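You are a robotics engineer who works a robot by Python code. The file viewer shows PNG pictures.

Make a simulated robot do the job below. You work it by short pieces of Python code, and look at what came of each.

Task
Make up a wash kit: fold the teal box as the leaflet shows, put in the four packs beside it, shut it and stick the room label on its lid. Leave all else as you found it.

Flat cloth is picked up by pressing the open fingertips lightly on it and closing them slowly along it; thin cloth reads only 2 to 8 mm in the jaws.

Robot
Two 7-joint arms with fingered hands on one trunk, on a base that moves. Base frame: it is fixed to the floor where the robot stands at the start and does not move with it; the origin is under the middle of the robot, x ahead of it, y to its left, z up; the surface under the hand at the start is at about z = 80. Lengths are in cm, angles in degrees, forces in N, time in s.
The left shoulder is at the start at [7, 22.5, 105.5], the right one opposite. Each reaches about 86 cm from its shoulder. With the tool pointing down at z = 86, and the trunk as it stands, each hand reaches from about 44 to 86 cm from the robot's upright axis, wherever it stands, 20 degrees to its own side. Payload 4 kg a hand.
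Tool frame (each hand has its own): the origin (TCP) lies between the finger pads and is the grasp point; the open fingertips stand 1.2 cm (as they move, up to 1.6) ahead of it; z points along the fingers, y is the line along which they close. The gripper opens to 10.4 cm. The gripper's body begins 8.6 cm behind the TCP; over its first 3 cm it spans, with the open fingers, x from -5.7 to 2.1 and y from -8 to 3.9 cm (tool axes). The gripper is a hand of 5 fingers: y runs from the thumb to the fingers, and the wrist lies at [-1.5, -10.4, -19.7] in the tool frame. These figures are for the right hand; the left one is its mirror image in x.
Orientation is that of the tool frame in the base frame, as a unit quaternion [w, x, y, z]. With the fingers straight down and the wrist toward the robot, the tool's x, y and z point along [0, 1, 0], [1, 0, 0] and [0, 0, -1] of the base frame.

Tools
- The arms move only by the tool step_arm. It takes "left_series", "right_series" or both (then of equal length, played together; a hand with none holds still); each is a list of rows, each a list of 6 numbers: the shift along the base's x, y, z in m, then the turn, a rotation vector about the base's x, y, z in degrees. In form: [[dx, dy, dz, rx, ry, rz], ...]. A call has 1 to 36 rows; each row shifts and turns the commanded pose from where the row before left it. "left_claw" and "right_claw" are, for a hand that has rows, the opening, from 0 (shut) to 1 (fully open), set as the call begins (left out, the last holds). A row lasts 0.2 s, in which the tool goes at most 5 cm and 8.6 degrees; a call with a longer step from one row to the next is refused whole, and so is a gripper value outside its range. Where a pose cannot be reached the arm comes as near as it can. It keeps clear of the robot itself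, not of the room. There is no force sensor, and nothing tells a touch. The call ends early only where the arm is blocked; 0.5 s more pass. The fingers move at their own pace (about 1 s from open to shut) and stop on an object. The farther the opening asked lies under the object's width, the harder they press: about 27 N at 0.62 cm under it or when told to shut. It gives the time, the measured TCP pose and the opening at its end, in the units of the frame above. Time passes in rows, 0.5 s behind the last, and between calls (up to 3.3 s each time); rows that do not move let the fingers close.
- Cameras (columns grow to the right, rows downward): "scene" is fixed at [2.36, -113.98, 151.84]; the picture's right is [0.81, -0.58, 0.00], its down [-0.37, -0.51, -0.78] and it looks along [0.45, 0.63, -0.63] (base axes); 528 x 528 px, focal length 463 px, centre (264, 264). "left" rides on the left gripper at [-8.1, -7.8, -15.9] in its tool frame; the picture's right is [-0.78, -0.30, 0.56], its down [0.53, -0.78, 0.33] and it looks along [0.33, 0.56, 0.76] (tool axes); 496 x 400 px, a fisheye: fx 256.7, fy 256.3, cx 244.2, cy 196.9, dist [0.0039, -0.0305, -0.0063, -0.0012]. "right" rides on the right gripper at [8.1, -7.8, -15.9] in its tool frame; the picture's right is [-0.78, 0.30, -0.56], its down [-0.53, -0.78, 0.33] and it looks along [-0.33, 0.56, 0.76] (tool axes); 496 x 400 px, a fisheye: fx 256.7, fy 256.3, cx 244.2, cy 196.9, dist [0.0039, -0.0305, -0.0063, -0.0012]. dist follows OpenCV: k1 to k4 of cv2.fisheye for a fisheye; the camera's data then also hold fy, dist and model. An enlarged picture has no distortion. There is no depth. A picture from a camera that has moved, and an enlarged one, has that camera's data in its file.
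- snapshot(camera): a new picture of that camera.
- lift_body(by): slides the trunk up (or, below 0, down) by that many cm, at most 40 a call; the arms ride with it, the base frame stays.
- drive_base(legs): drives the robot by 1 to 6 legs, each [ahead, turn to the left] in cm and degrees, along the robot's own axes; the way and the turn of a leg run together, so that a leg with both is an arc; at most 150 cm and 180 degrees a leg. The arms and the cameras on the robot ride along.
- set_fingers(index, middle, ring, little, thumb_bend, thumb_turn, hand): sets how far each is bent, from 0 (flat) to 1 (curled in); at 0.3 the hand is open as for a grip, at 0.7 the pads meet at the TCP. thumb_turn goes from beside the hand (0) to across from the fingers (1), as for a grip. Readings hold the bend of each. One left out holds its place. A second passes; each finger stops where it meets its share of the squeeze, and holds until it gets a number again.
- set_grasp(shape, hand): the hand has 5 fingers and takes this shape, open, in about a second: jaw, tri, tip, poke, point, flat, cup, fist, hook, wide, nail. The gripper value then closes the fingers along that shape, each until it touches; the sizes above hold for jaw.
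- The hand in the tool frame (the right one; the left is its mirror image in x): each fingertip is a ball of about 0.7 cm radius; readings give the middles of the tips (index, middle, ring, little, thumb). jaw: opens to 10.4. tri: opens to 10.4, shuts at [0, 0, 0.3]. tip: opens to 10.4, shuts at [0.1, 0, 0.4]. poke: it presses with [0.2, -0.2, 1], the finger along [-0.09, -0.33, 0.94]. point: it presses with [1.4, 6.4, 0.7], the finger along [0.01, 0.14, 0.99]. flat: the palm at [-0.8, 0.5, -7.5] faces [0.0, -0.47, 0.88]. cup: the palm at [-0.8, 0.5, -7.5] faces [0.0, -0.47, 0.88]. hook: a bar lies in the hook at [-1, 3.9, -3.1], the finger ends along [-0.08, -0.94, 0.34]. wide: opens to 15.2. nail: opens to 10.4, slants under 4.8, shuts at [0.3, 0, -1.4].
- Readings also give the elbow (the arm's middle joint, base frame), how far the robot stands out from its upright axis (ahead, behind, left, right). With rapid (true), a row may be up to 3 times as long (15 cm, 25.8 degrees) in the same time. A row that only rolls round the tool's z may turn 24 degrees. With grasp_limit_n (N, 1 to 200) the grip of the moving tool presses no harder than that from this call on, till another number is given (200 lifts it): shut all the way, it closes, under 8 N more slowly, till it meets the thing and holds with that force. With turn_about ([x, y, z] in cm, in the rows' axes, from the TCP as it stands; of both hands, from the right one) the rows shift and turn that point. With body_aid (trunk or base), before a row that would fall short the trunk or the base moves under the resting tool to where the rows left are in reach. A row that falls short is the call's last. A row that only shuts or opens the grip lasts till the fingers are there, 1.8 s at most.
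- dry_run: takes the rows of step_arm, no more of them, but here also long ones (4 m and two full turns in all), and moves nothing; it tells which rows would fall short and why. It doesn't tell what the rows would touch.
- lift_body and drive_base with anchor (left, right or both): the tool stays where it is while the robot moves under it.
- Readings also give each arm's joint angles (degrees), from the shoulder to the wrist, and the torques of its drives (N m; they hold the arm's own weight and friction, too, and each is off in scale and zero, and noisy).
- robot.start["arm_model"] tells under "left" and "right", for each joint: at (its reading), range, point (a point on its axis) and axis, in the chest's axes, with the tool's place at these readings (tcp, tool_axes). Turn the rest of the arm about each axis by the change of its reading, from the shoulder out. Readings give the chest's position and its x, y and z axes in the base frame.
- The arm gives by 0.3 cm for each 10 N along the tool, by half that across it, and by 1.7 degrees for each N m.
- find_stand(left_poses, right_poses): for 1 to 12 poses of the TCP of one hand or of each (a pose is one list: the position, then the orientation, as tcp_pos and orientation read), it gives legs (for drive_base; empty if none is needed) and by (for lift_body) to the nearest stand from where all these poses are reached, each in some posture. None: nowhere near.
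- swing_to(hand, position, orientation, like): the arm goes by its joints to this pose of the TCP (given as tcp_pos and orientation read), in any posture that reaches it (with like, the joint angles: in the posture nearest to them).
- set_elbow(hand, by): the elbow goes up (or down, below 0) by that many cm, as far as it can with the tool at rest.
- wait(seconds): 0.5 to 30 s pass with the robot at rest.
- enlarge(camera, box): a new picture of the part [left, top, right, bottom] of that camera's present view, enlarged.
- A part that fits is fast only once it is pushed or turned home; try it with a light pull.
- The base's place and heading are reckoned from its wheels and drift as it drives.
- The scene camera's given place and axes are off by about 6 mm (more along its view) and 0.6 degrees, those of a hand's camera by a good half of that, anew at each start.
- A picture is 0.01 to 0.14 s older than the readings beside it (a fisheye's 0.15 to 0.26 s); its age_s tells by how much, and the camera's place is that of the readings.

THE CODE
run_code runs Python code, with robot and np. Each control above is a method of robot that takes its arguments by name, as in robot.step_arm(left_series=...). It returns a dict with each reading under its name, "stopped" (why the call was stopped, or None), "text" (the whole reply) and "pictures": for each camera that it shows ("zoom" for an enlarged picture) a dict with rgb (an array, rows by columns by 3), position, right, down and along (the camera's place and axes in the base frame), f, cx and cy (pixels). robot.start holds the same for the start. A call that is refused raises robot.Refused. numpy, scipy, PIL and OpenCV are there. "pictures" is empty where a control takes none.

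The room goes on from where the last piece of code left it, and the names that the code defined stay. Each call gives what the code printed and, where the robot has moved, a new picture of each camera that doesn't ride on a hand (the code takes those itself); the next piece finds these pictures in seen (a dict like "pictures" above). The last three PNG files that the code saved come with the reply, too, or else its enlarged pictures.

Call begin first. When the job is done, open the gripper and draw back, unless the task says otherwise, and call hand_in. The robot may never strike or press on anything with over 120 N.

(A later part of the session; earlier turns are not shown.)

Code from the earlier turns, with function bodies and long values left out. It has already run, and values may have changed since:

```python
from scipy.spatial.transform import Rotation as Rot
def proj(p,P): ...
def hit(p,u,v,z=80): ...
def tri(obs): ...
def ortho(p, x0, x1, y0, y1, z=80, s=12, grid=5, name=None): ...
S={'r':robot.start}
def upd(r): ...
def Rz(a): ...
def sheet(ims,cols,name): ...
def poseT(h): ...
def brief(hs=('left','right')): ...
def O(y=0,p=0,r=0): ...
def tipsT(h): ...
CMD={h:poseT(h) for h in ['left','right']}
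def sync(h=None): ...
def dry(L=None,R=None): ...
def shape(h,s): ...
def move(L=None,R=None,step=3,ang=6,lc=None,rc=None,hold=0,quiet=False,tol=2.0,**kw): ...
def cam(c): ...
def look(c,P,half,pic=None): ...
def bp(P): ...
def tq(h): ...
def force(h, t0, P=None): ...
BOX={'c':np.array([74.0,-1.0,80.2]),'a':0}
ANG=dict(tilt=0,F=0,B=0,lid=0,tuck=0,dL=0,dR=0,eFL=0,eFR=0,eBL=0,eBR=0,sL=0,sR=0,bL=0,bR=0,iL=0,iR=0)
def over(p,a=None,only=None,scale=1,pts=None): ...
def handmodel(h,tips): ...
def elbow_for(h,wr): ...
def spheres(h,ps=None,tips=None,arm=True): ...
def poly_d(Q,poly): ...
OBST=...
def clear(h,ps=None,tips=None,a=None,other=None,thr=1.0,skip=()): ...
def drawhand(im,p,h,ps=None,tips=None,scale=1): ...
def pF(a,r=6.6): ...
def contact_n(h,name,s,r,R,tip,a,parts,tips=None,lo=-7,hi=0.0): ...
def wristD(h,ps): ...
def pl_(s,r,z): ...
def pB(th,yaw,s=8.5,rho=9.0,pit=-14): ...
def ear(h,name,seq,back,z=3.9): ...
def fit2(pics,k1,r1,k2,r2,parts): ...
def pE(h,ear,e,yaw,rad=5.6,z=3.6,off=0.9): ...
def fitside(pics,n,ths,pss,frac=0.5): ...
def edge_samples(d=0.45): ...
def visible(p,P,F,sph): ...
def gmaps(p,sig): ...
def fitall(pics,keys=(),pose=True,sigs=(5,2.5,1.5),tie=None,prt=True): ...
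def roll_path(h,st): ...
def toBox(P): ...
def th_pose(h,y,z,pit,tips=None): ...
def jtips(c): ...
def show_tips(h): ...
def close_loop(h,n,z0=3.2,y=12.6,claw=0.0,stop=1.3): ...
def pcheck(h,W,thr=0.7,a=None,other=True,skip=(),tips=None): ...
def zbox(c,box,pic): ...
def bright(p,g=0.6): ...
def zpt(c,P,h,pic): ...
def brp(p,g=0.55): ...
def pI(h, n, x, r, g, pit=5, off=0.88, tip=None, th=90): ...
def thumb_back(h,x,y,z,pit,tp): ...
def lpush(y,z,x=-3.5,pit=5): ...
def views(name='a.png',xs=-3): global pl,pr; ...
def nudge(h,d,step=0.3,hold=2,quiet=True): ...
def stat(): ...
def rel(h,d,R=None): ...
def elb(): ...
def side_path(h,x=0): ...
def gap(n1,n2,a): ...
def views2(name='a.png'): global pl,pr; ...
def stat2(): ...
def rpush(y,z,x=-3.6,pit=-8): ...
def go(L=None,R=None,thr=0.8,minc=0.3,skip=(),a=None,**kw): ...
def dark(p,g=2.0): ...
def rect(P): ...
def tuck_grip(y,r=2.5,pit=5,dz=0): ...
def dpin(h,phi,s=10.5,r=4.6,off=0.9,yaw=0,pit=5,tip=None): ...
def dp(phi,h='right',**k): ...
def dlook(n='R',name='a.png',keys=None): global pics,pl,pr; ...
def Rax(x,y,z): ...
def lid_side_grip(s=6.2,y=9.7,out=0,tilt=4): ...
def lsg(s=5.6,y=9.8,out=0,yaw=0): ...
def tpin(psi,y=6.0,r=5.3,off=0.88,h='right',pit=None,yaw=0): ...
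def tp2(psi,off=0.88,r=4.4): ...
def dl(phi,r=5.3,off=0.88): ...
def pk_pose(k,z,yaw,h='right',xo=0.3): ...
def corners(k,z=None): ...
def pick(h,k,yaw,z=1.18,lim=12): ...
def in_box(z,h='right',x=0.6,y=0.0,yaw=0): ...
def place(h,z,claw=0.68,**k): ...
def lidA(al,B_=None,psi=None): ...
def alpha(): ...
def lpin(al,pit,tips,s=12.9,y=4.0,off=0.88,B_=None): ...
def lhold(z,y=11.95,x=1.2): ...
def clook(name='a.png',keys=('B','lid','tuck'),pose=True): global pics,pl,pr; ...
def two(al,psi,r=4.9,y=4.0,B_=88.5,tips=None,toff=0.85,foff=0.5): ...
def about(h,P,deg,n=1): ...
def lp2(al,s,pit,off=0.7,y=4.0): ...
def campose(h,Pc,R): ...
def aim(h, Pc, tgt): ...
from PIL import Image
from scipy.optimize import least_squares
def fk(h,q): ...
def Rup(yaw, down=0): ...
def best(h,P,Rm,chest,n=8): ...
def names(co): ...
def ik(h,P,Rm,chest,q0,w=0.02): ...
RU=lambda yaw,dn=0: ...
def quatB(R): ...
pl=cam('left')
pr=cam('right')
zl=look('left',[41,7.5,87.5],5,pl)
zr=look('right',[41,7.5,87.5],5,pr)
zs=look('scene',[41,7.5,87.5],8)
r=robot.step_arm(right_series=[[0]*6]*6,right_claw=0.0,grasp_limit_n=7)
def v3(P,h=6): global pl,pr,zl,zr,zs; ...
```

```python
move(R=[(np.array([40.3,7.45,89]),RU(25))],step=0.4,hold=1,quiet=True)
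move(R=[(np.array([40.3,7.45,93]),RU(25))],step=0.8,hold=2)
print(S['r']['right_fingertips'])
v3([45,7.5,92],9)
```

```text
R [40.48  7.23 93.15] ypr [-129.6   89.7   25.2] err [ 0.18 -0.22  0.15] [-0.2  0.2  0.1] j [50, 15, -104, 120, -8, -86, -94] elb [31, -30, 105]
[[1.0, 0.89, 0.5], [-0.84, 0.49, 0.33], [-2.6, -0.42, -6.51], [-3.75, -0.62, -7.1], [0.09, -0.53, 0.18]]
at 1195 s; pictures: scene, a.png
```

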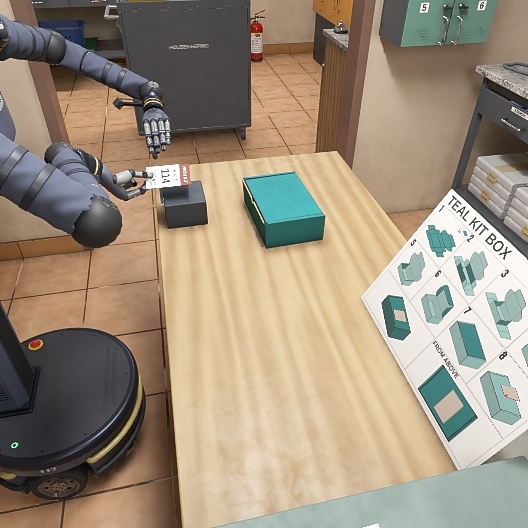

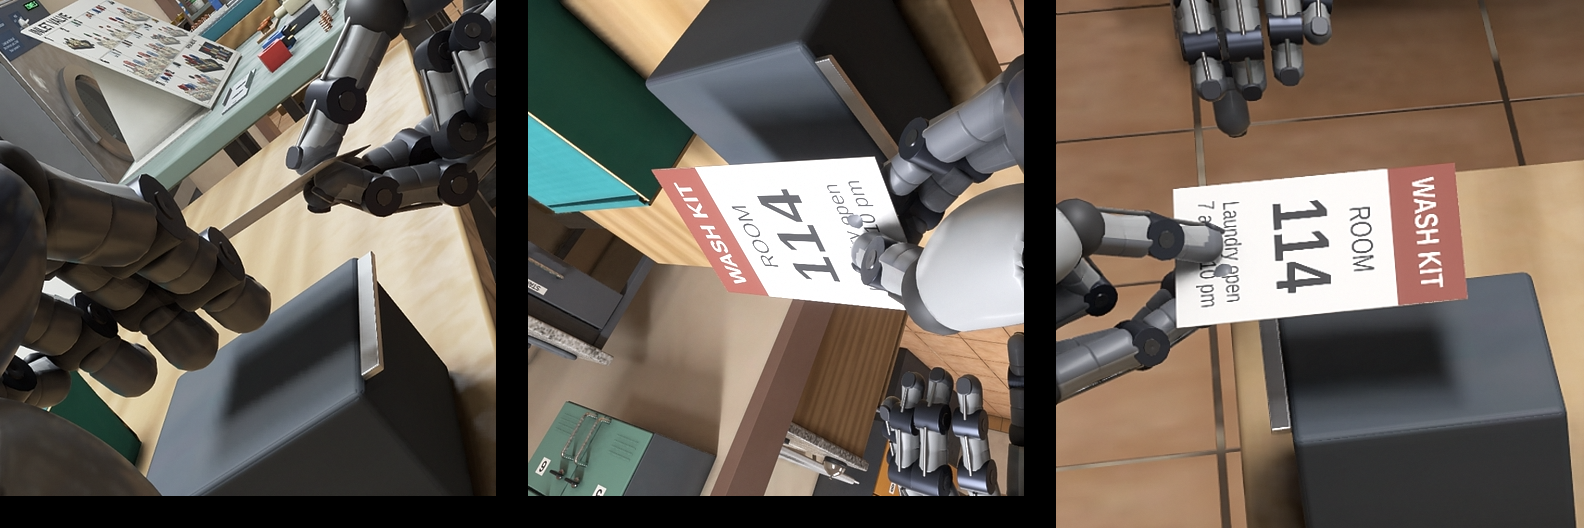

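```python
LC={'nr':[-5.7,-3.78,0],'nl':[-5.7,3.78,0],'fr':[5.7,-3.78,0],'fl':[5.7,3.78,0]}
def fitlab(obs,x0):
    def f(x):
        R=Rot.from_rotvec(x[3:]); return np.concatenate([(proj(p,(x[:3]+R.apply(LC[k]))[None])[0]-[u,v])*w for p,k,u,v,w in obs])
    s=least_squares(f,x0); R=Rot.from_rotvec(s.x[3:])
    print('c',s.x[:3].round(2),'yaw,pitch(down+),roll',R.as_euler('ZYX',degrees=True).round(1),'res',s.fun.round(1))
    return s.x[:3],R
c,RL=fitlab([(zr,'fr',124,169,1),(zr,'fl',200,292,1),(zr,'nr',345,157,1),(zs,'nl',117,189,.3),(zs,'nr',123,327,.3),(zs,'fl',398,163,.3),(zs,'fr',411,298,.3),(zl,'nr',371,145,.5)],np.r_[45,7.5,93,0,0,0])
p,R=poseT('right'); LH=(R.inv().apply(c-p),R.inv()*RL); print(LH[0].round(2))
print({k:(c+RL.apply(v)).round(2) for k,v in LC.items()})
print(RL.inv().apply(tipsT('right')-c).round(2))
```

```text
c [45.15  7.03 93.1 ] yaw,pitch(down+),roll [-3.6 -1.6 18. ] res [ 0.3  0.6 -0.2  0.3 -0.1  0.1  0.7  0.5  0.1  0.6  0.9  0.5  1.   0.9
  1.  -1.1]
[2.16 0.03 4.14]
{'nr': array([39.27,  3.8 , 91.78]), 'nl': array([39.65, 10.98, 94.12]), 'fr': array([50.64,  3.09, 92.09]), 'fl': array([51.03, 10.27, 94.43])}
[[ -3.77  -0.93  -0.48]
 [ -4.79   0.66  -0.55]
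 [-11.61  -0.64   1.05]
 [-12.67   0.12   1.05]
 [ -4.45   0.14   0.69]]
at 1195 s; pictures: none, as the robot has not moved
```

```python
print(BOX,{k:round(v,1) for k,v in ANG.items()})
def lidz(x): return 7.45+(x+7.2)*(0.35/14.75)
def place(tilt,lift=0,dx=0,dy=0,LH_=None):
    LH_=LH_ or LH
    RLt=Rz(BOX['a'])*Rot.from_rotvec([0,np.radians(tilt),0])
    far=bp([5.85+dx,dy,lidz(5.85)+0.05+lift]); c=far-RLt.apply([5.7,0,0])
    R=RLt*LH_[1].inv(); return c-R.apply(LH_[0]),R
for tilt in (10,14,18,22):
    ps=place(tilt); print(tilt,ps[0].round(1),ps[1].as_matrix().round(2).tolist(),clear('right',ps,thr=1.5))
PK=np.array([-0.2,-0.2,1.0])
for ru,cz in ((-0.6,125.5),(8,125.5),(8,118),(14,125.5),(14,118)):
    ch=np.array([ru,0,cz]); ps=place(16)
    q,e,mg,pts=ik('right',ps[0],ps[1].as_matrix(),ch,np.array([70,18,-95,80,50,-50,-125.])); s='R e%.1f m%d %s el%s'%(e,mg,q.round(0).astype(int).tolist(),pts[3].round(0).astype(int).tolist())
    for y_,p_ in ((-60,-20),):
        RLf=O(y_,p_); P=bp([5,0,8])-RLf.apply(PK)
        q,e,mg,pts=ik('left',P,RLf.as_matrix(),ch,np.array(S['r']['left_joint angles'])); s+=' | L e%.1f m%d %s el%s'%(e,mg,q.round(0).astype(int).tolist(),pts[3].round(0).astype(int).tolist())
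    print(ru,cz,s)
```

```text
{'c': array([73.935,  0.41 , 80.2  ]), 'a': np.float64(2.6)} {'tilt': 0, 'F': 88, 'B': 90, 'lid': 91.3, 'tuck': 89, 'dL': 93, 'dR': 96, 'eFL': np.float64(89.1), 'eFR': np.float64(85.2), 'eBL': np.float64(87.3), 'eBR': np.float64(89.4), 'sL': 90, 'sR': 91, 'bL': 88, 'bR': 90, 'iL': 90, 'iR': 90}
10 [69.6  0.2 89.8] [[0.56, -0.18, 0.81], [-0.81, -0.32, 0.49], [0.17, -0.93, -0.32]] mid2/F:-0.9 mid1/F:-0.6 mid2/lid:-0.5 mid2/tuck:-0.5 mid3/lid:-0.2 mid1/lid:0.1 mid1/tuck:0.1 ix3/lid:0.6 mid3/tuck:0.7
14 [69.8  0.2 90.5] [[0.57, -0.24, 0.79], [-0.81, -0.32, 0.48], [0.14, -0.91, -0.38]] mid1/F:0.0 mid2/F:0.1 mid2/lid:0.4 mid2/tuck:0.4 mid1/lid:0.6 mid1/tuck:0.6 mid3/lid:0.6 mid3/tuck:1.2 ix3/lid:1.3
18 [70.   0.2 91.2] [[0.57, -0.31, 0.76], [-0.81, -0.33, 0.48], [0.1, -0.89, -0.44]] mid1/F:1.0 mid2/F:1.0 mid1/lid:1.3 mid1/tuck:1.3 mid2/lid:1.3 mid2/tuck:1.3 mid3/lid:1.4
22 [70.3  0.2 91.9] [[0.58, -0.37, 0.73], [-0.81, -0.33, 0.48], [0.06, -0.87, -0.49]] 
-0.6 125.5 R e0.0 m20 [77, 13, -100, 65, 63, -49, -152] el[38, -28, 118] | L e4.0 m5 [69, -4, -54, 7, 112, -41, -84] el[37, 19, 115]
8 125.5 R e0.0 m37 [75, 21, -101, 89, 50, -57, -134] el[45, -32, 117] | L e0.0 m32 [57, 10, -53, 41, 94, -43, -61] el[43, 27, 109]
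8 118 R e0.0 m37 [84, 22, -100, 95, 58, -62, -135] el[46, -33, 115] | L e0.0 m37 [61, 14, -53, 53, 87, -48, -46] el[44, 29, 103]
14 125.5 R e0.0 m42 [73, 24, -100, 102, 42, -63, -125] el[50, -34, 116] | L e0.0 m44 [52, 21, -60, 66, 86, -37, -42] el[46, 33, 107]
14 118 R e0.0 m36 [83, 25, -100, 108, 53, -67, -125] el[51, -35, 114] | L e0.0 m47 [56, 24, -58, 75, 81, -43, -30] el[47, 34, 102]
at 1195 s; pictures: none, as the robot has not moved
```

```python
ps=place(8)
go(R=[(np.array([41,7.2,97.]),RU(25)),(np.array([50,0,97.]),ps[1])],L=[(np.array([48,26,99.]),O(-85,-30))],step=1.5,ang=3,skip=('label',))
OBST.pop('label')
shape('left','poke')
r=robot.drive_base(legs=[[12,0]]); upd(r); print(r['stopped'],r['robot x, y, heading']); sync()
move(R=[(poseT('right')[0],None)],hold=1,quiet=True); brief()
p,R=poseT('right'); c=p+R.apply(LH[0]); print(S['r']['right_fingertips'])
v3(c,9)
for z_ in (zl,zr,zs): print({k:proj(z_,(c+(R*LH[1]).apply(v))[None])[0].round(0).tolist() for k,v in LC.items()})
```

```text
check 7 []
check 11 []
L [48.02 25.89 99.18] ypr [-85.1 -30.2   0.3] err [ 0.02 -0.11  0.18] [-0.2 -0.3  0.1] j [50, 68, -64, 87, 146, -65, -92] elb [18, 52, 117]
R [5.014e+01 3.000e-02 9.695e+01] ypr [-115.5   69.4   32.1] err [ 0.14  0.03 -0.05] [0.1 0.3 0. ] j [68, 27, -94, 120, 31, -79, -120] elb [34, -36, 114]
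left poke [[-0.21, 0.1, 0.31], [0.86, -0.3, -4.67], [2.48, -0.7, -5.48], [3.72, -0.84, -6.18], [-0.52, -0.3, -4.09]]
None [10.84, -4.41, -23.1]
L pos [60.03 26.01 99.21] ypr [-84.8 -30.2   0.2] w 0.0 j [51, 68, -64, 87, 146, -65, -92] elb [30.0, 52.0, 117.0]
R pos [6.217e+01 1.000e-02 9.696e+01] ypr [-115.2   69.3   32.3] w 0.02 j [68, 27, -94, 120, 31, -79, -120] elb [47.0, -36.0, 114.0]
[[1.0, 0.89, 0.5], [-0.81, 0.43, 0.33], [-2.6, -0.42, -6.51], [-3.75, -0.62, -7.1], [0.09, -0.53, 0.18]]
{'nr': [355.0, 116.0], 'nl': [357.0, 190.0], 'fr': [166.0, 304.0], 'fl': [140.0, 398.0]}
{'nr': [367.0, 137.0], 'nl': [423.0, 285.0], 'fr': [159.0, 148.0], 'fl': [229.0, 264.0]}
{'nr': [149.0, 307.0], 'nl': [109.0, 221.0], 'fr': [422.0, 309.0], 'fl': [370.0, 225.0]}
at 1203 s; pictures: scene, a.png
```

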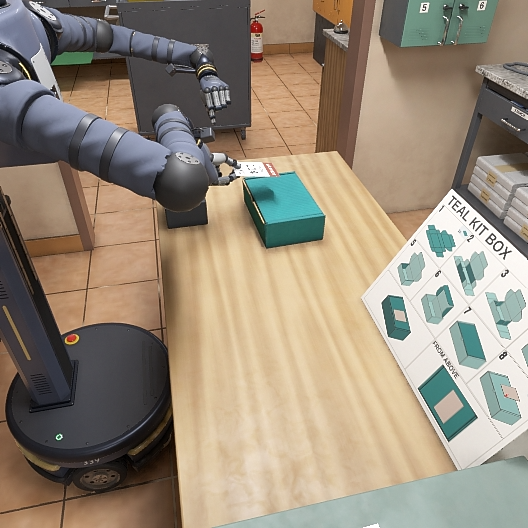

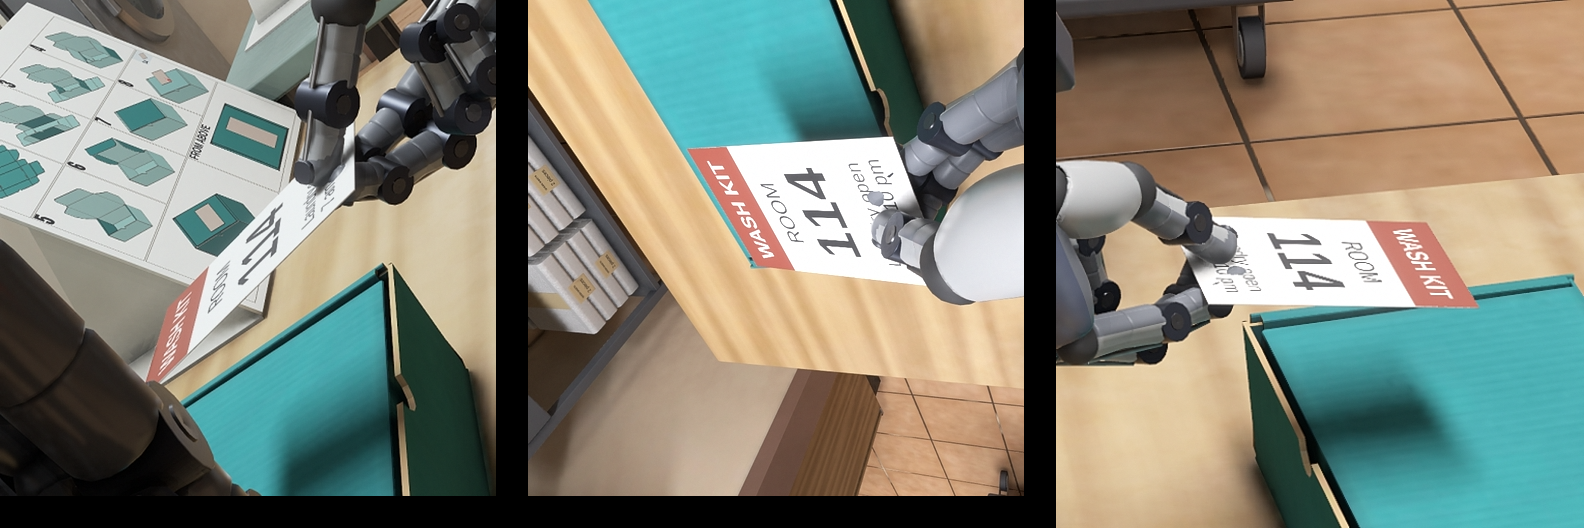

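```python
RP=O(-65,-20)
ps=place(16,3.0)
dry(R=[ps],L=[(bp([5,10,14])-RP.apply(PK),RP)])
go(R=[ps],L=[(bp([5,10,14])-RP.apply(PK),RP)],step=2,ang=4,hold=2)
pl=cam('left'); pr=cam('right'); zl=look('left',bp([0,0,7.6]),15,pl); zr=look('right',bp([0,0,7.6]),15,pr); zs=look('scene',bp([0,0,7.6]),15)
sheet([over(p,only=['lid','F','B','sL','sR'],scale=1.3) for p in (zl,zr,zs)],3,'a.png')
ortho(zl,63,85,-14,15,z=87.8,s=25,grid=2,name='o1.png'); ortho(zr,63,85,-14,15,z=87.8,s=25,grid=2,name='o2.png')
```

```text
every row is in reach
check 17 []
check 6 []
L [78.36 10.93 95.24] ypr [-65.2 -19.9   0.3] err [-0.23  0.08  0.23] [ 0.2 -0.2 -0.1] j [68, 35, -77, 65, 122, -41, -61] elb [45, 40, 115]
R [69.72  0.29 93.95] ypr [-129.9   64.9   16.4] err [-0.16  0.1   0.1 ] [ 0.  -0.2  0.1] j [70, 24, -91, 100, 45, -68, -133] elb [48, -34, 115]
at 1206 s; pictures: scene, o1.png, o2.png
```

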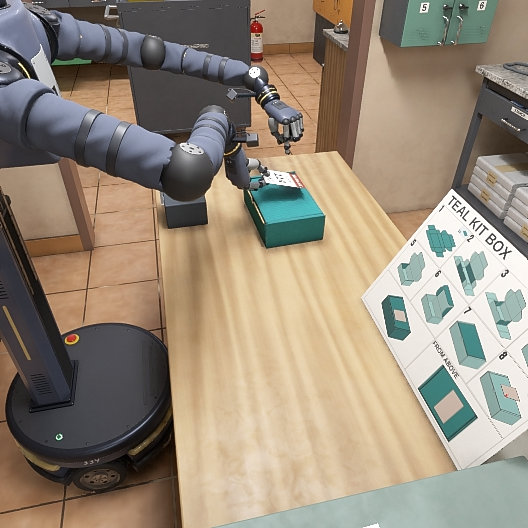

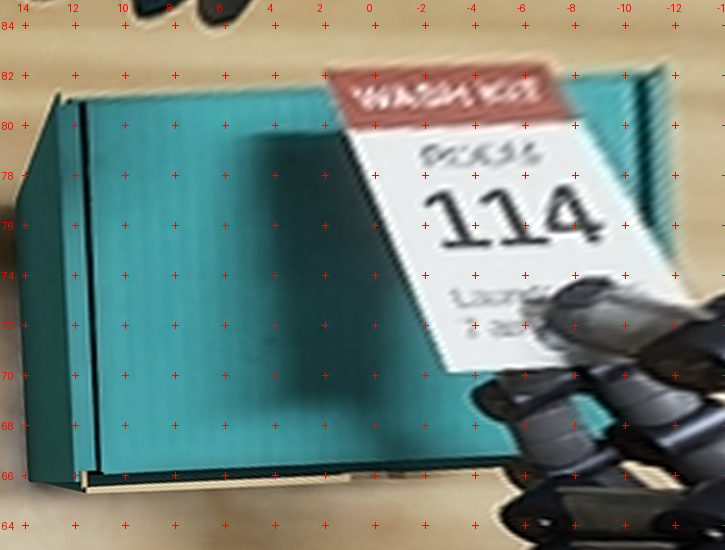

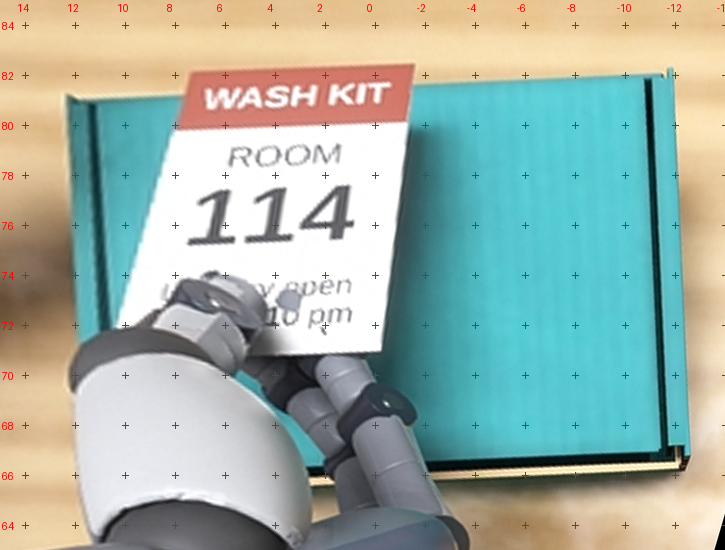

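```python
def tri2(a,b,z=87.8):
    ua=proj(zl,np.array([[a[0],a[1],z]]))[0]; ub=proj(zr,np.array([[b[0],b[1],z]]))[0]
    X,res=tri([(zl,*ua),(zr,*ub)]); return X.round(2),np.round(res,2)
g=lambda px,py:(85-py/25,15-px/25)
print('fl',tri2(g(326,71),g(189,72)),'fr',tri2(g(545,63),g(414,64)))
print('lid back-left',tri2(g(89,101),g(99,102)),'lid back-right',tri2(g(634,76),g(644,76)))
print('box back-left',tri2(g(58,93),g(66,95)),'box back-right',tri2(g(664,65),g(673,69)))
p,R=poseT('right'); c=p+R.apply(LH[0]); print({k:(c+(R*LH[1]).apply(v)).round(2) for k,v in LC.items()})
print(zl['position'],zr['position'])
sheet([over(p,only=['lid','F','B','sL','sR'],scale=1.3) for p in (zl,zr,zs)],3,'a.png')
```

```text
fl (array([79.51,  4.64, 90.87]), array([0.02, 0.02])) fr (array([79.94, -2.96, 90.69]), array([0.02, 0.02]))
lid back-left (array([81.15, 11.34, 87.53]), array([0.01, 0.01])) lid back-right (array([ 82.18, -10.75,  87.54]), array([0., 0.]))
box back-left (array([81.41, 12.62, 87.59]), array([0.03, 0.03])) box back-right (array([ 82.56, -11.92,  87.53]), array([0.06, 0.06]))
{'nr': array([68.85, -3.5 , 94.05]), 'nl': array([68.49,  4.05, 94.05]), 'fr': array([79.81, -2.97, 90.94]), 'fl': array([79.45,  4.58, 90.94])}
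[ 65.66698631  18.80326596 107.20284685] [ 64.10682873 -11.76795113 108.77939538]
at 1206 s; pictures: none, as the robot has not moved
```

```python
BOX['c']=np.array([73.95,-0.05,79.95]); BOX['a']=2.6
# refine label-in-hand from the triangulated far corners
p,R=poseT('right'); c=p+R.apply(LH[0]); RLb=R*LH[1]
obs={'fl':np.array([79.51,4.64,90.87]),'fr':np.array([79.94,-2.96,90.69])}; pin=c+RLb.apply([-4.4,0,0])
far=(obs['fl']+obs['fr'])/2; ex=(far-pin)/np.linalg.norm(far-pin); ey=obs['fl']-obs['fr']; ey-=ex*(ex@ey); ey/=np.linalg.norm(ey)
RLb=Rot.from_matrix(np.c_[ex,ey,np.cross(ex,ey)]); c=far-5.7*ex; LH=(R.inv().apply(c-p),R.inv()*RLb); print(RLb.as_euler('ZYX',degrees=True).round(1))
def lidz(x): return 7.28+(x+7.2)*(0.3/14.75)
ps=place(17.5,0.6); print(ps[0].round(2),clear('right',place(17.5,0),thr=1.5))
go(R=[ps],L=[(bp([5.0,0.8,10.5])-RP.apply(PK),RP)],step=1,ang=3,hold=2,minc=0.1)
print(clear('left',other=spheres('right'),thr=3))
v3(bp([2,0,8.5]),8)
```

```text
[ 2.9 16.5  1.2]
[69.85 -0.27 91.53] mid1/F:0.8 mid2/F:0.8 mid2/lid:1.1 mid2/tuck:1.1 mid1/lid:1.2 mid1/tuck:1.2 mid3/lid:1.2
check 7 []
check 2 []
L [78.59  1.18 91.58] ypr [-65.2 -19.9   0.3] err [-0.43 -0.02  0.07] [ 0.2 -0.2 -0.1] j [66, 23, -81, 59, 117, -34, -57] elb [47, 33, 113]
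R [69.66 -0.35 91.74] ypr [-129.5   63.3   17. ] err [-0.19 -0.08  0.21] [-0.2 -0.1 -0.2] j [69, 24, -92, 98, 44, -67, -134] elb [48, -34, 114]
ix3/lid:2.8
at 1209 s; pictures: scene, a.png
```

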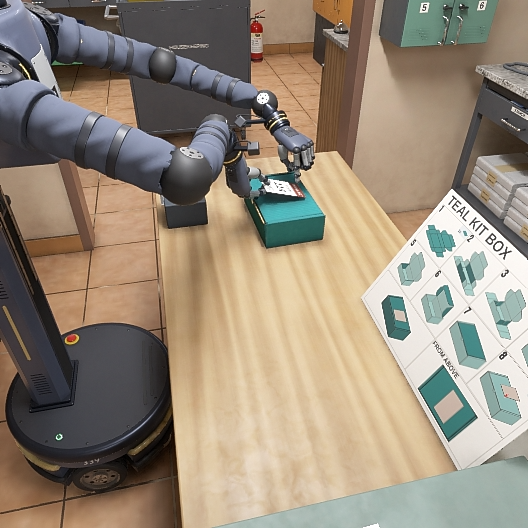

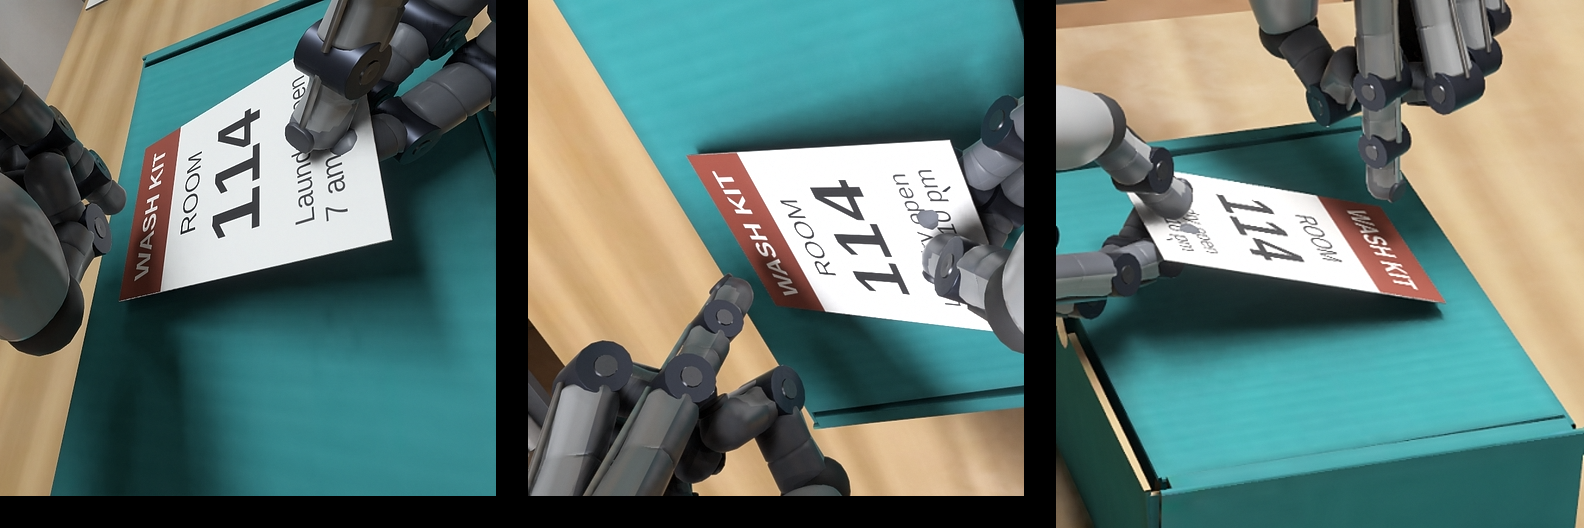

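```python
a_=tri([(zl,146,148),(zr,160,155)]); b_=tri([(zl,120,300),(zr,248,305)]); print(a_,b_)
far=(a_[0]+b_[0])/2; print('far edge in box',toBox(far).round(2),'lid z',lidz(5.8))
d=np.array([5.8,0,lidz(5.8)+0.0])-toBox(far); print(d.round(2))
nudge('right',d,step=0.25,hold=2); brief(('right',))
v3(bp([3,0,8]),6)
```

```text
(array([79.61047043, -3.60560534, 88.50251645]), [0.08139837442605187, 0.08139837442604124]) (array([79.2916726 ,  3.91481657, 88.41073332]), [0.03748611722470395, 0.03748611722468767])
far edge in box [ 5.5  -0.05  8.46] lid z 7.544406779661017
[ 0.3   0.05 -0.91]
R pos [69.93 -0.25 90.91] ypr [-129.5   63.3   17. ] w 0.02 j [68, 23, -93, 96, 44, -66, -134] elb [48.0, -34.0, 114.0]
at 1210 s; pictures: scene, a.png
```

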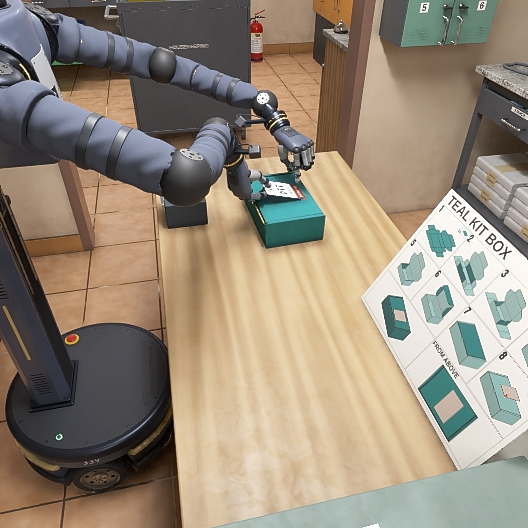

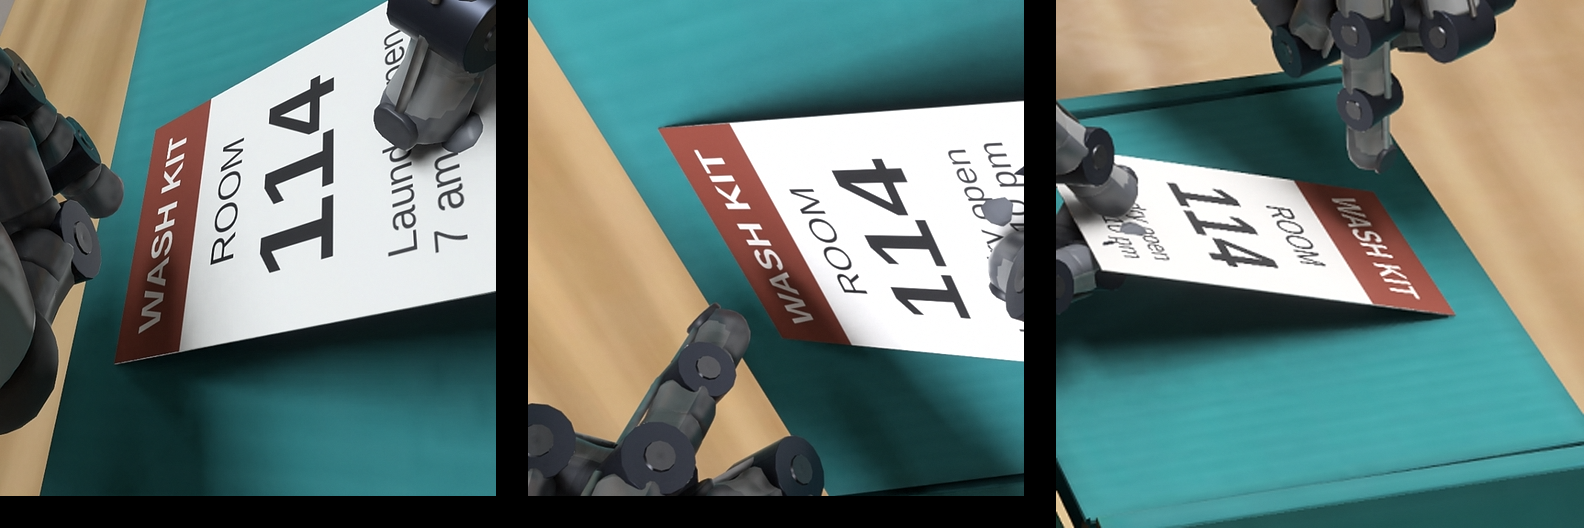

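```python
t=toBox(tipsT('left')[0]); print(t.round(2))
nudge('left',np.array([5.0,0.0,9.1])-t,step=0.5,hold=2); t0=tq('left'); t=toBox(tipsT('left')[0]); print(t.round(2))
nudge('left',[5.0-t[0],-t[1],0],step=0.5,hold=1)
for k in range(5):
    nudge('left',[0,0,-0.2],step=0.2,hold=1); t=toBox(tipsT('left')[0]); F=force('left',t0,tipsT('left')[0]); print(t.round(2),F,np.round(toBox(poseT('right')[0]),2))
    if F[2]<-4: break
v3(bp([1,0,8.5]),8)
```

```text
[ 4.57  0.81 11.3 ]
[ 5.26 -0.05  9.23]
[4.98 0.02 8.98] [-0.3 -0.4  0.7] [-4.01 -0.02 10.89]
[4.86 0.06 8.8 ] [-0.2 -0.9  0. ] [-4.020e+00 -1.000e-02  1.089e+01]
[4.95 0.03 8.78] [-0.  -1.4 -3.4] [-4.030e+00 -1.000e-02  1.089e+01]
[ 4.96 -0.01  8.76] [-0.9 -1.  -6.2] [-4.05 -0.   10.9 ]
at 1215 s; pictures: scene, a.png
```

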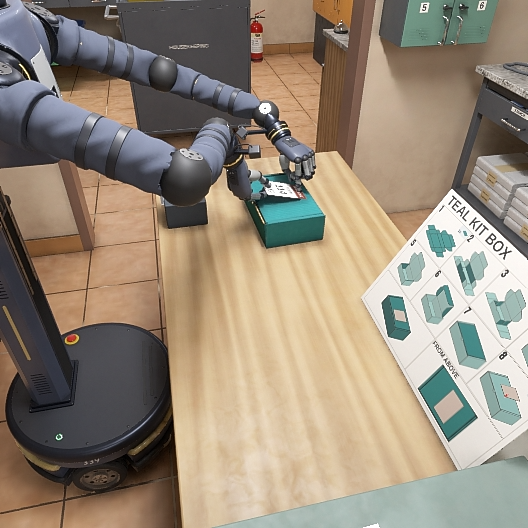

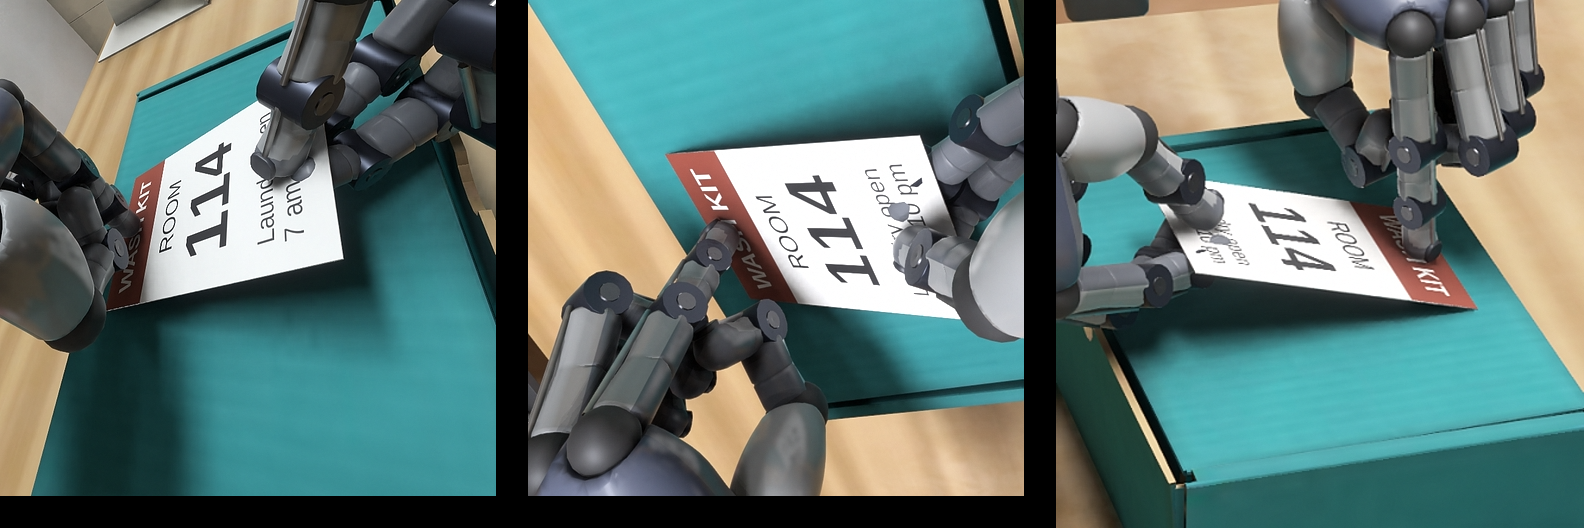

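```python
r=robot.step_arm(right_series=[[0]*6]*4,right_claw=0.16); upd(r); print(toBox(tipsT('right')).round(2), clear('right',thr=1.5))
print(toBox(tipsT('left')[0]).round(2),force('left',t0,tipsT('left')[0]))
nudge('right',[-1.2,0,-0.1],step=0.3,hold=1); nudge('left',[0,0,-0.1],step=0.2,hold=0)
print(toBox(tipsT('left')[0]).round(2),force('left',t0,tipsT('left')[0]))
v3(bp([-1,0,8.5]),8)
```

```text
[[ -3.51  -1.07   9.82]
 [ -4.44   0.3    9.42]
 [ -9.34  -0.05  13.84]
 [-10.45   0.64  14.06]
 [ -3.11   0.75  12.55]] mid2/F:0.2 mid1/F:0.3 mid2/lid:0.3 mid2/tuck:0.4 mid3/lid:0.4 mid1/lid:0.8 mid1/tuck:0.8 mid3/tuck:1.0 ix2/lid:1.3
[ 5.12 -0.09  8.83] [-2.4  0.2 -5.2]
[4.64 0.54 8.64] [-1.3  0.  -4.7]
at 1220 s; pictures: scene, a.png
```

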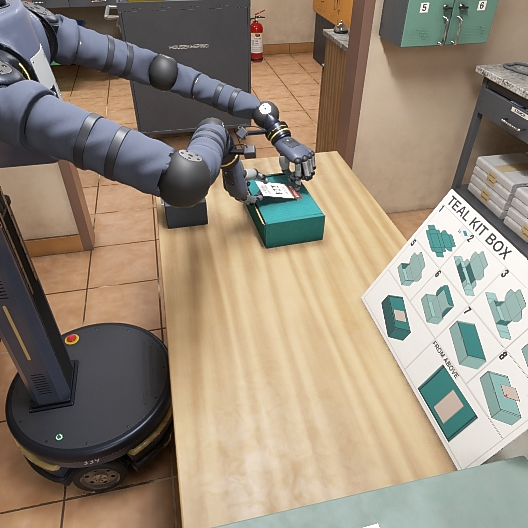

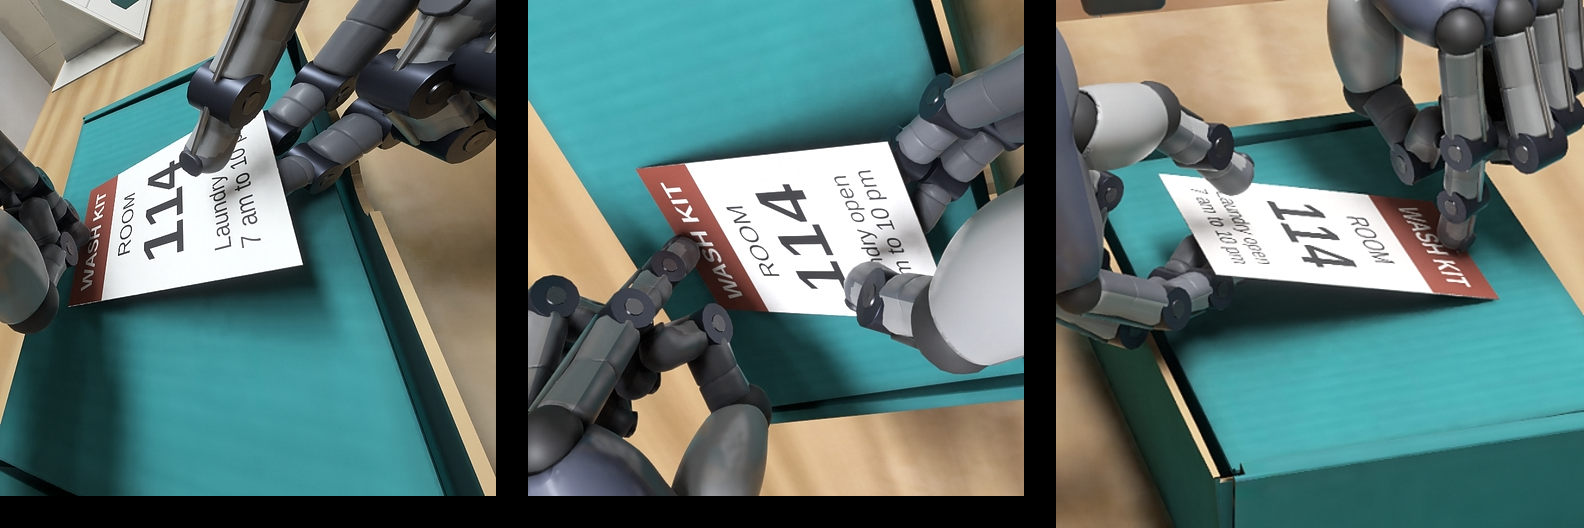

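```python
c,RLb=fitlab([(zl,'fr',92,190,1),(zl,'fl',68,306,1),(zl,'nl',302,265,1),(zr,'fr',110,168,1),(zr,'nr',362,142,1),(zr,'fl',182,311,1)],np.r_[73,0,89,0,0.25,0])
print({k:toBox(c+RLb.apply(v)).round(2) for k,v in LC.items()})
print('R tips in label',RLb.inv().apply(tipsT('right')-c).round(2)); print('L tip in label',RLb.inv().apply(tipsT('left')[0]-c).round(2))
z1=look('left',tipsT('right')[1],4,pl); z2=look('scene',tipsT('right')[0],5); z3=look('right',tipsT('left')[0],4,pr)
sheet([Image.fromarray(p['rgb']) for p in (z1,z2,z3)],3,'a.png')
```

```text
c [73.51  0.38 88.9 ] yaw,pitch(down+),roll [ 3.1 13.1  1.3] res [-0.4  0.2 -1.8 -3.3 -3.3  1.  -2.1  0.5  2.  -1.4  7.6  0.3]
{'nr': array([-5.96, -3.38, 10.11]), 'nl': array([-5.99,  4.18, 10.28]), 'fr': array([ 5.14, -3.28,  7.52]), 'fl': array([5.11, 4.28, 7.68])}
R tips in label [[ -4.37  -1.57  -0.12]
 [ -5.17   0.04  -0.77]
 [-10.94  -0.43   2.35]
 [-12.08   0.26   2.29]
 [ -4.58   0.34   2.53]]
L tip in label [5.   0.07 0.89]
at 1220 s; pictures: a.png
```

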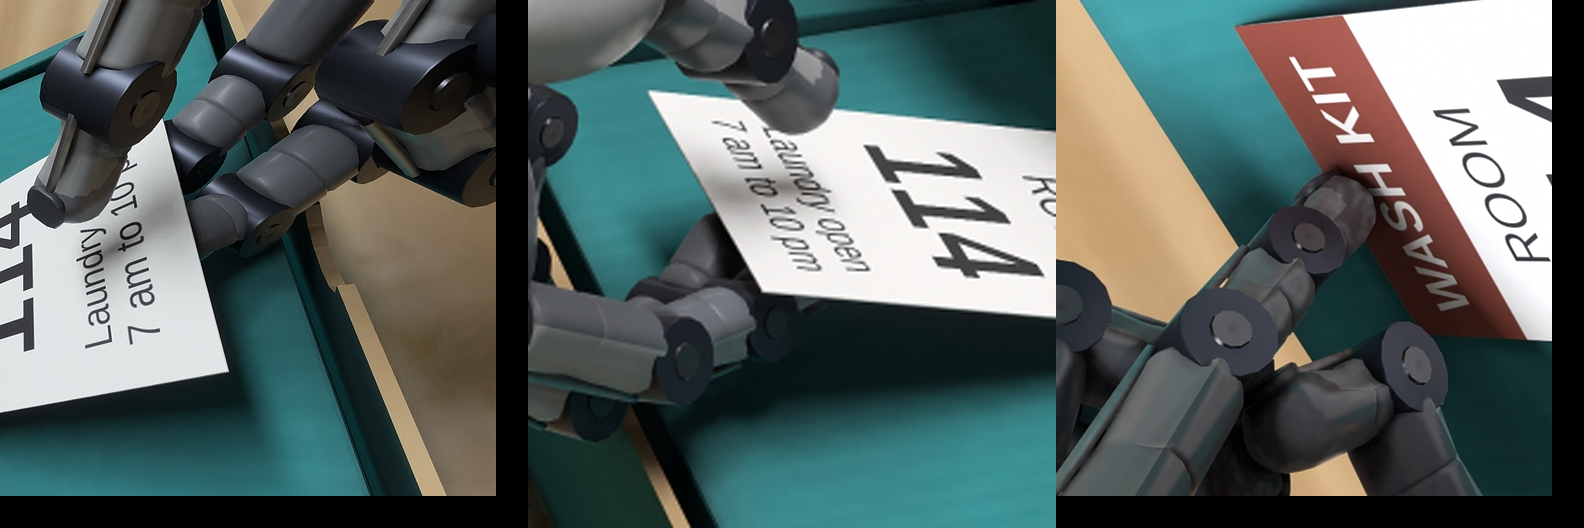

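```python
r=robot.wait(seconds=1); upd(r)
print('Ltip',toBox(tipsT('left')[0]).round(2),force('left',t0,tipsT('left')[0]),'L tcp err',(poseT('left')[0]-CMD['left'][0]).round(2),'R err',(poseT('right')[0]-CMD['right'][0]).round(2)); print(S['r']['left_fingertips'][0]); brief()
print(toBox(tipsT('right')).round(2))
pl=cam('left'); pr=cam('right'); zl=look('left',bp([0,0,7.6]),13,pl); zr=look('right',bp([0,0,7.6]),13,pr); zs=look('scene',bp([0,0,7.6]),13)
ortho(zl,63,85,-14,15,z=87.5,s=25,grid=2,name='o1.png'); ortho(zr,63,85,-14,15,z=87.5,s=25,grid=2,name='o2.png')
```

```text
Ltip [4.5  0.75 8.69] [-1.4 -0.1 -3.6] L tcp err [-0.28  0.03  0.47] R err [-0.07 -0.    0.48]
[-0.31, -0.64, -0.03]
L pos [78.95  0.48 88.88] ypr [-65.2 -20.2   0.3] w 0.0 j [64, 19, -80, 53, 120, -34, -64] elb [48.0, 31.0, 112.0]
R pos [68.87 -0.26 91.  ] ypr [-129.5   63.3   17. ] w 1.61 j [68, 24, -93, 99, 43, -67, -133] elb [47.0, -34.0, 114.0]
[[ -4.75  -1.12   9.69]
 [ -5.66   0.34   9.38]
 [-10.58  -0.07  13.63]
 [-11.7    0.61  13.85]
 [ -4.35   0.74  12.35]]
at 1221 s; pictures: scene, o1.png, o2.png
```

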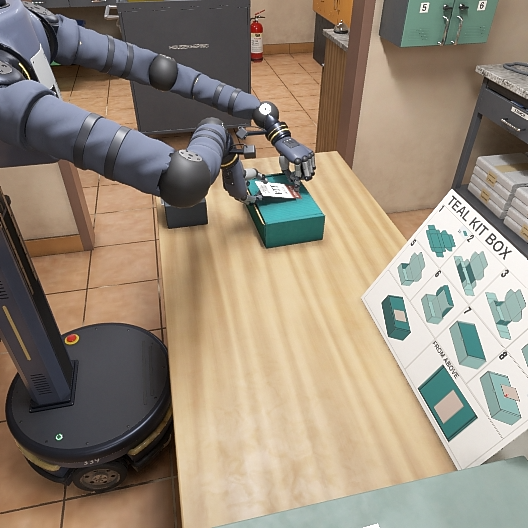

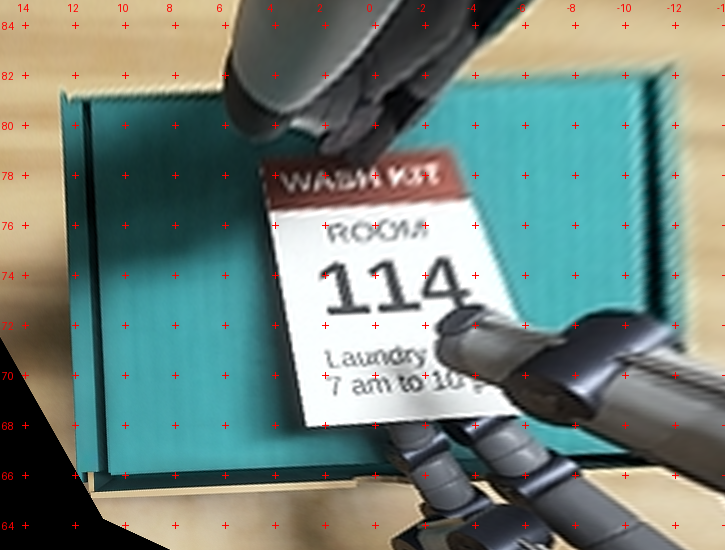

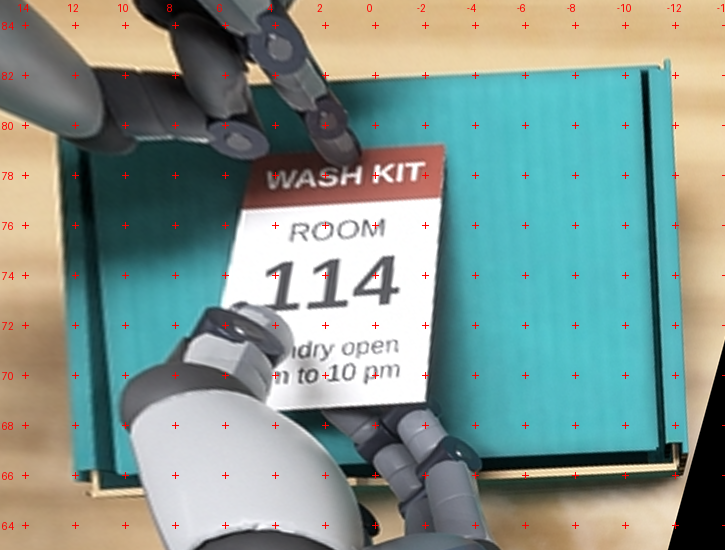

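```python
def o2p(p,px,py,z=87.5): return proj(p,np.array([[85-py/25,15-px/25,z]]))[0]
c,RLb=fitlab([(zl,'fl',*o2p(zl,260,157),1),(zl,'fr',*o2p(zl,452,147),1),(zl,'nl',*o2p(zl,305,428),1),(zr,'fr',*o2p(zr,443,145),1),(zr,'nr',*o2p(zr,426,402),1)],np.r_[73,0,89,0,0.25,0])
LB={k:toBox(c+RLb.apply(v)).round(2) for k,v in LC.items()}; print(LB)
fe=(LB['fl']+LB['fr'])/2; ne=(LB['nl']+LB['nr'])/2
dL_=np.array([5.8-fe[0],-fe[1],0]); dR_=np.array([0.3,-ne[1],0]); print(dL_,dR_)
move(L=[rel('left',dL_)],R=[rel('right',dR_)],step=0.15,hold=3,quiet=True)
print('Ltip',toBox(tipsT('left')[0]).round(2),force('left',t0,tipsT('left')[0]),S['r']['left_fingertips'][0])
def orth2():
    global pl,pr,zl,zr
    pl=cam('left'); pr=cam('right'); zl=look('left',bp([0,0,7.6]),13,pl); zr=look('right',bp([0,0,7.6]),13,pr)
    ortho(zl,63,85,-14,15,z=87.5,s=25,grid=2,name='o1.png'); ortho(zr,63,85,-14,15,z=87.5,s=25,grid=2,name='o2.png')
orth2()
```

```text
c [73.3   0.57 89.  ] yaw,pitch(down+),roll [ 3.7 13.9 -0.7] res [ 0.2  0.6 -0.6  0.5 -0.2 -0.3 -0.4 -0.3  0.5  0.1]
{'nr': array([-6.07, -3.23, 10.41]), 'nl': array([-6.24,  4.32, 10.32]), 'fr': array([ 5.  , -3.02,  7.67]), 'fl': array([4.83, 4.54, 7.58])}
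[ 0.885 -0.76   0.   ] [ 0.3   -0.545  0.   ]
Ltip [ 5.33 -0.05  8.56] [ 0.8 -2.2 -2. ] [-0.31, -0.54, 0.04]
at 1224 s; pictures: scene, o1.png, o2.png
```

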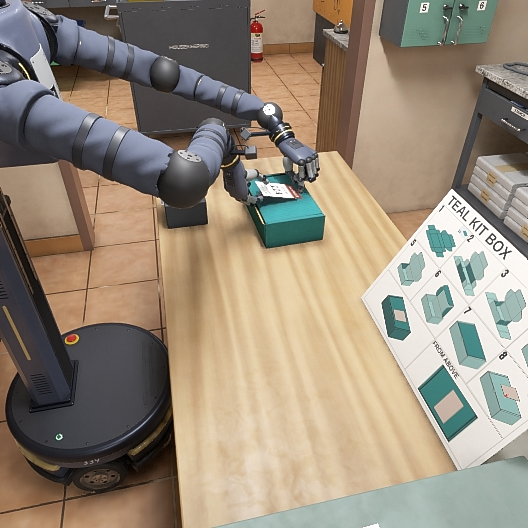

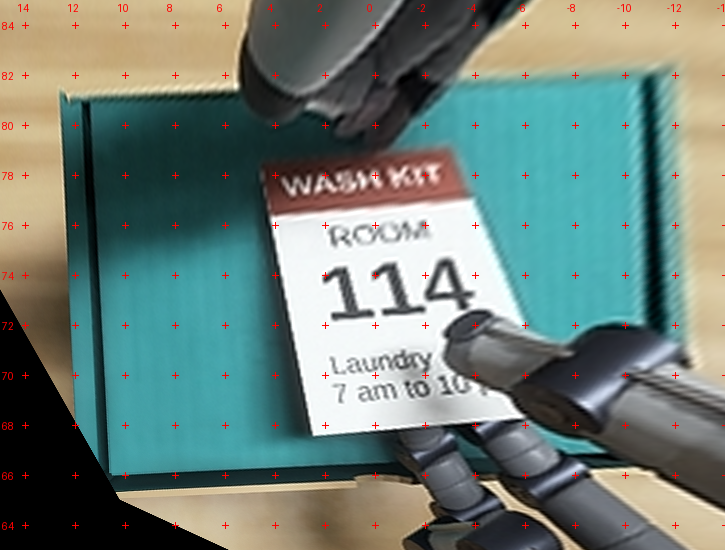

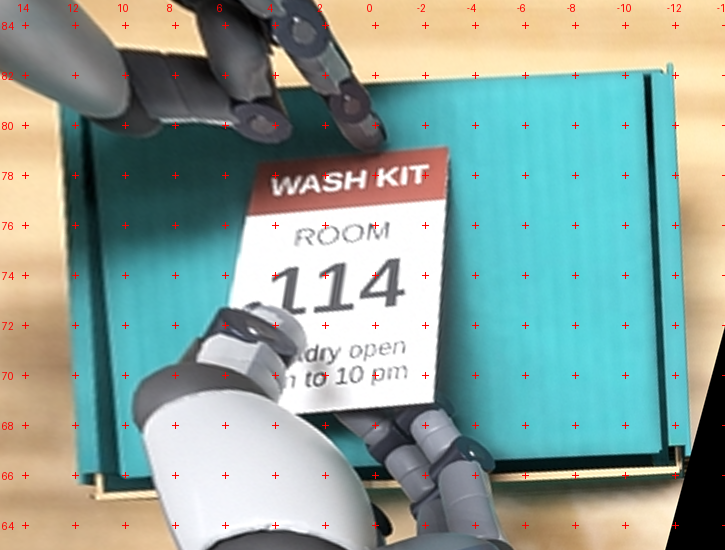

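```python
nudge('left',[0.3,0,1.5],step=0.5,hold=0); go(L=[rel('left',[2,7,6])],step=2)
shape('left','tip'); r=robot.step_arm(left_series=[[0]*6]*3,left_claw=0.0,grasp_limit_n=15); upd(r); print(r['left_fingertips'])
nudge('right',[0,0.1,-0.2],step=0.2,hold=1)
r=robot.step_arm(right_series=[[0]*6]*6,right_claw=0.0,grasp_limit_n=6); upd(r); print(r['right_fingertips'])
nudge('right',[0,0,0.6],step=0.2,hold=2)
orth2()
```

```text
check 7 []
L [81.78  6.8  96.05] ypr [-65.1 -19.9   0.3] err [-0.35 -0.02  0.14] [ 0.2 -0.2 -0. ] j [70, 25, -77, 52, 122, -44, -63] elb [48, 34, 116]
left tip [[-0.05, 5.81, 0.23], [0.77, -0.33, -4.76], [2.48, -0.7, -5.48], [3.68, -0.82, -6.17], [-0.04, -5.99, 0.28]]
[[-0.29, 0.24, 0.43], [0.76, -0.35, -5.07], [2.54, -0.66, -5.81], [3.58, -0.75, -6.53], [0.09, -0.58, 0.24]]
[[0.79, 0.69, 0.34], [-0.9, 0.61, 0.39], [-2.5, -0.68, -6.24], [-3.59, -0.73, -6.76], [0.01, -0.44, 0.35]]
at 1238 s; pictures: scene, o1.png, o2.png
```

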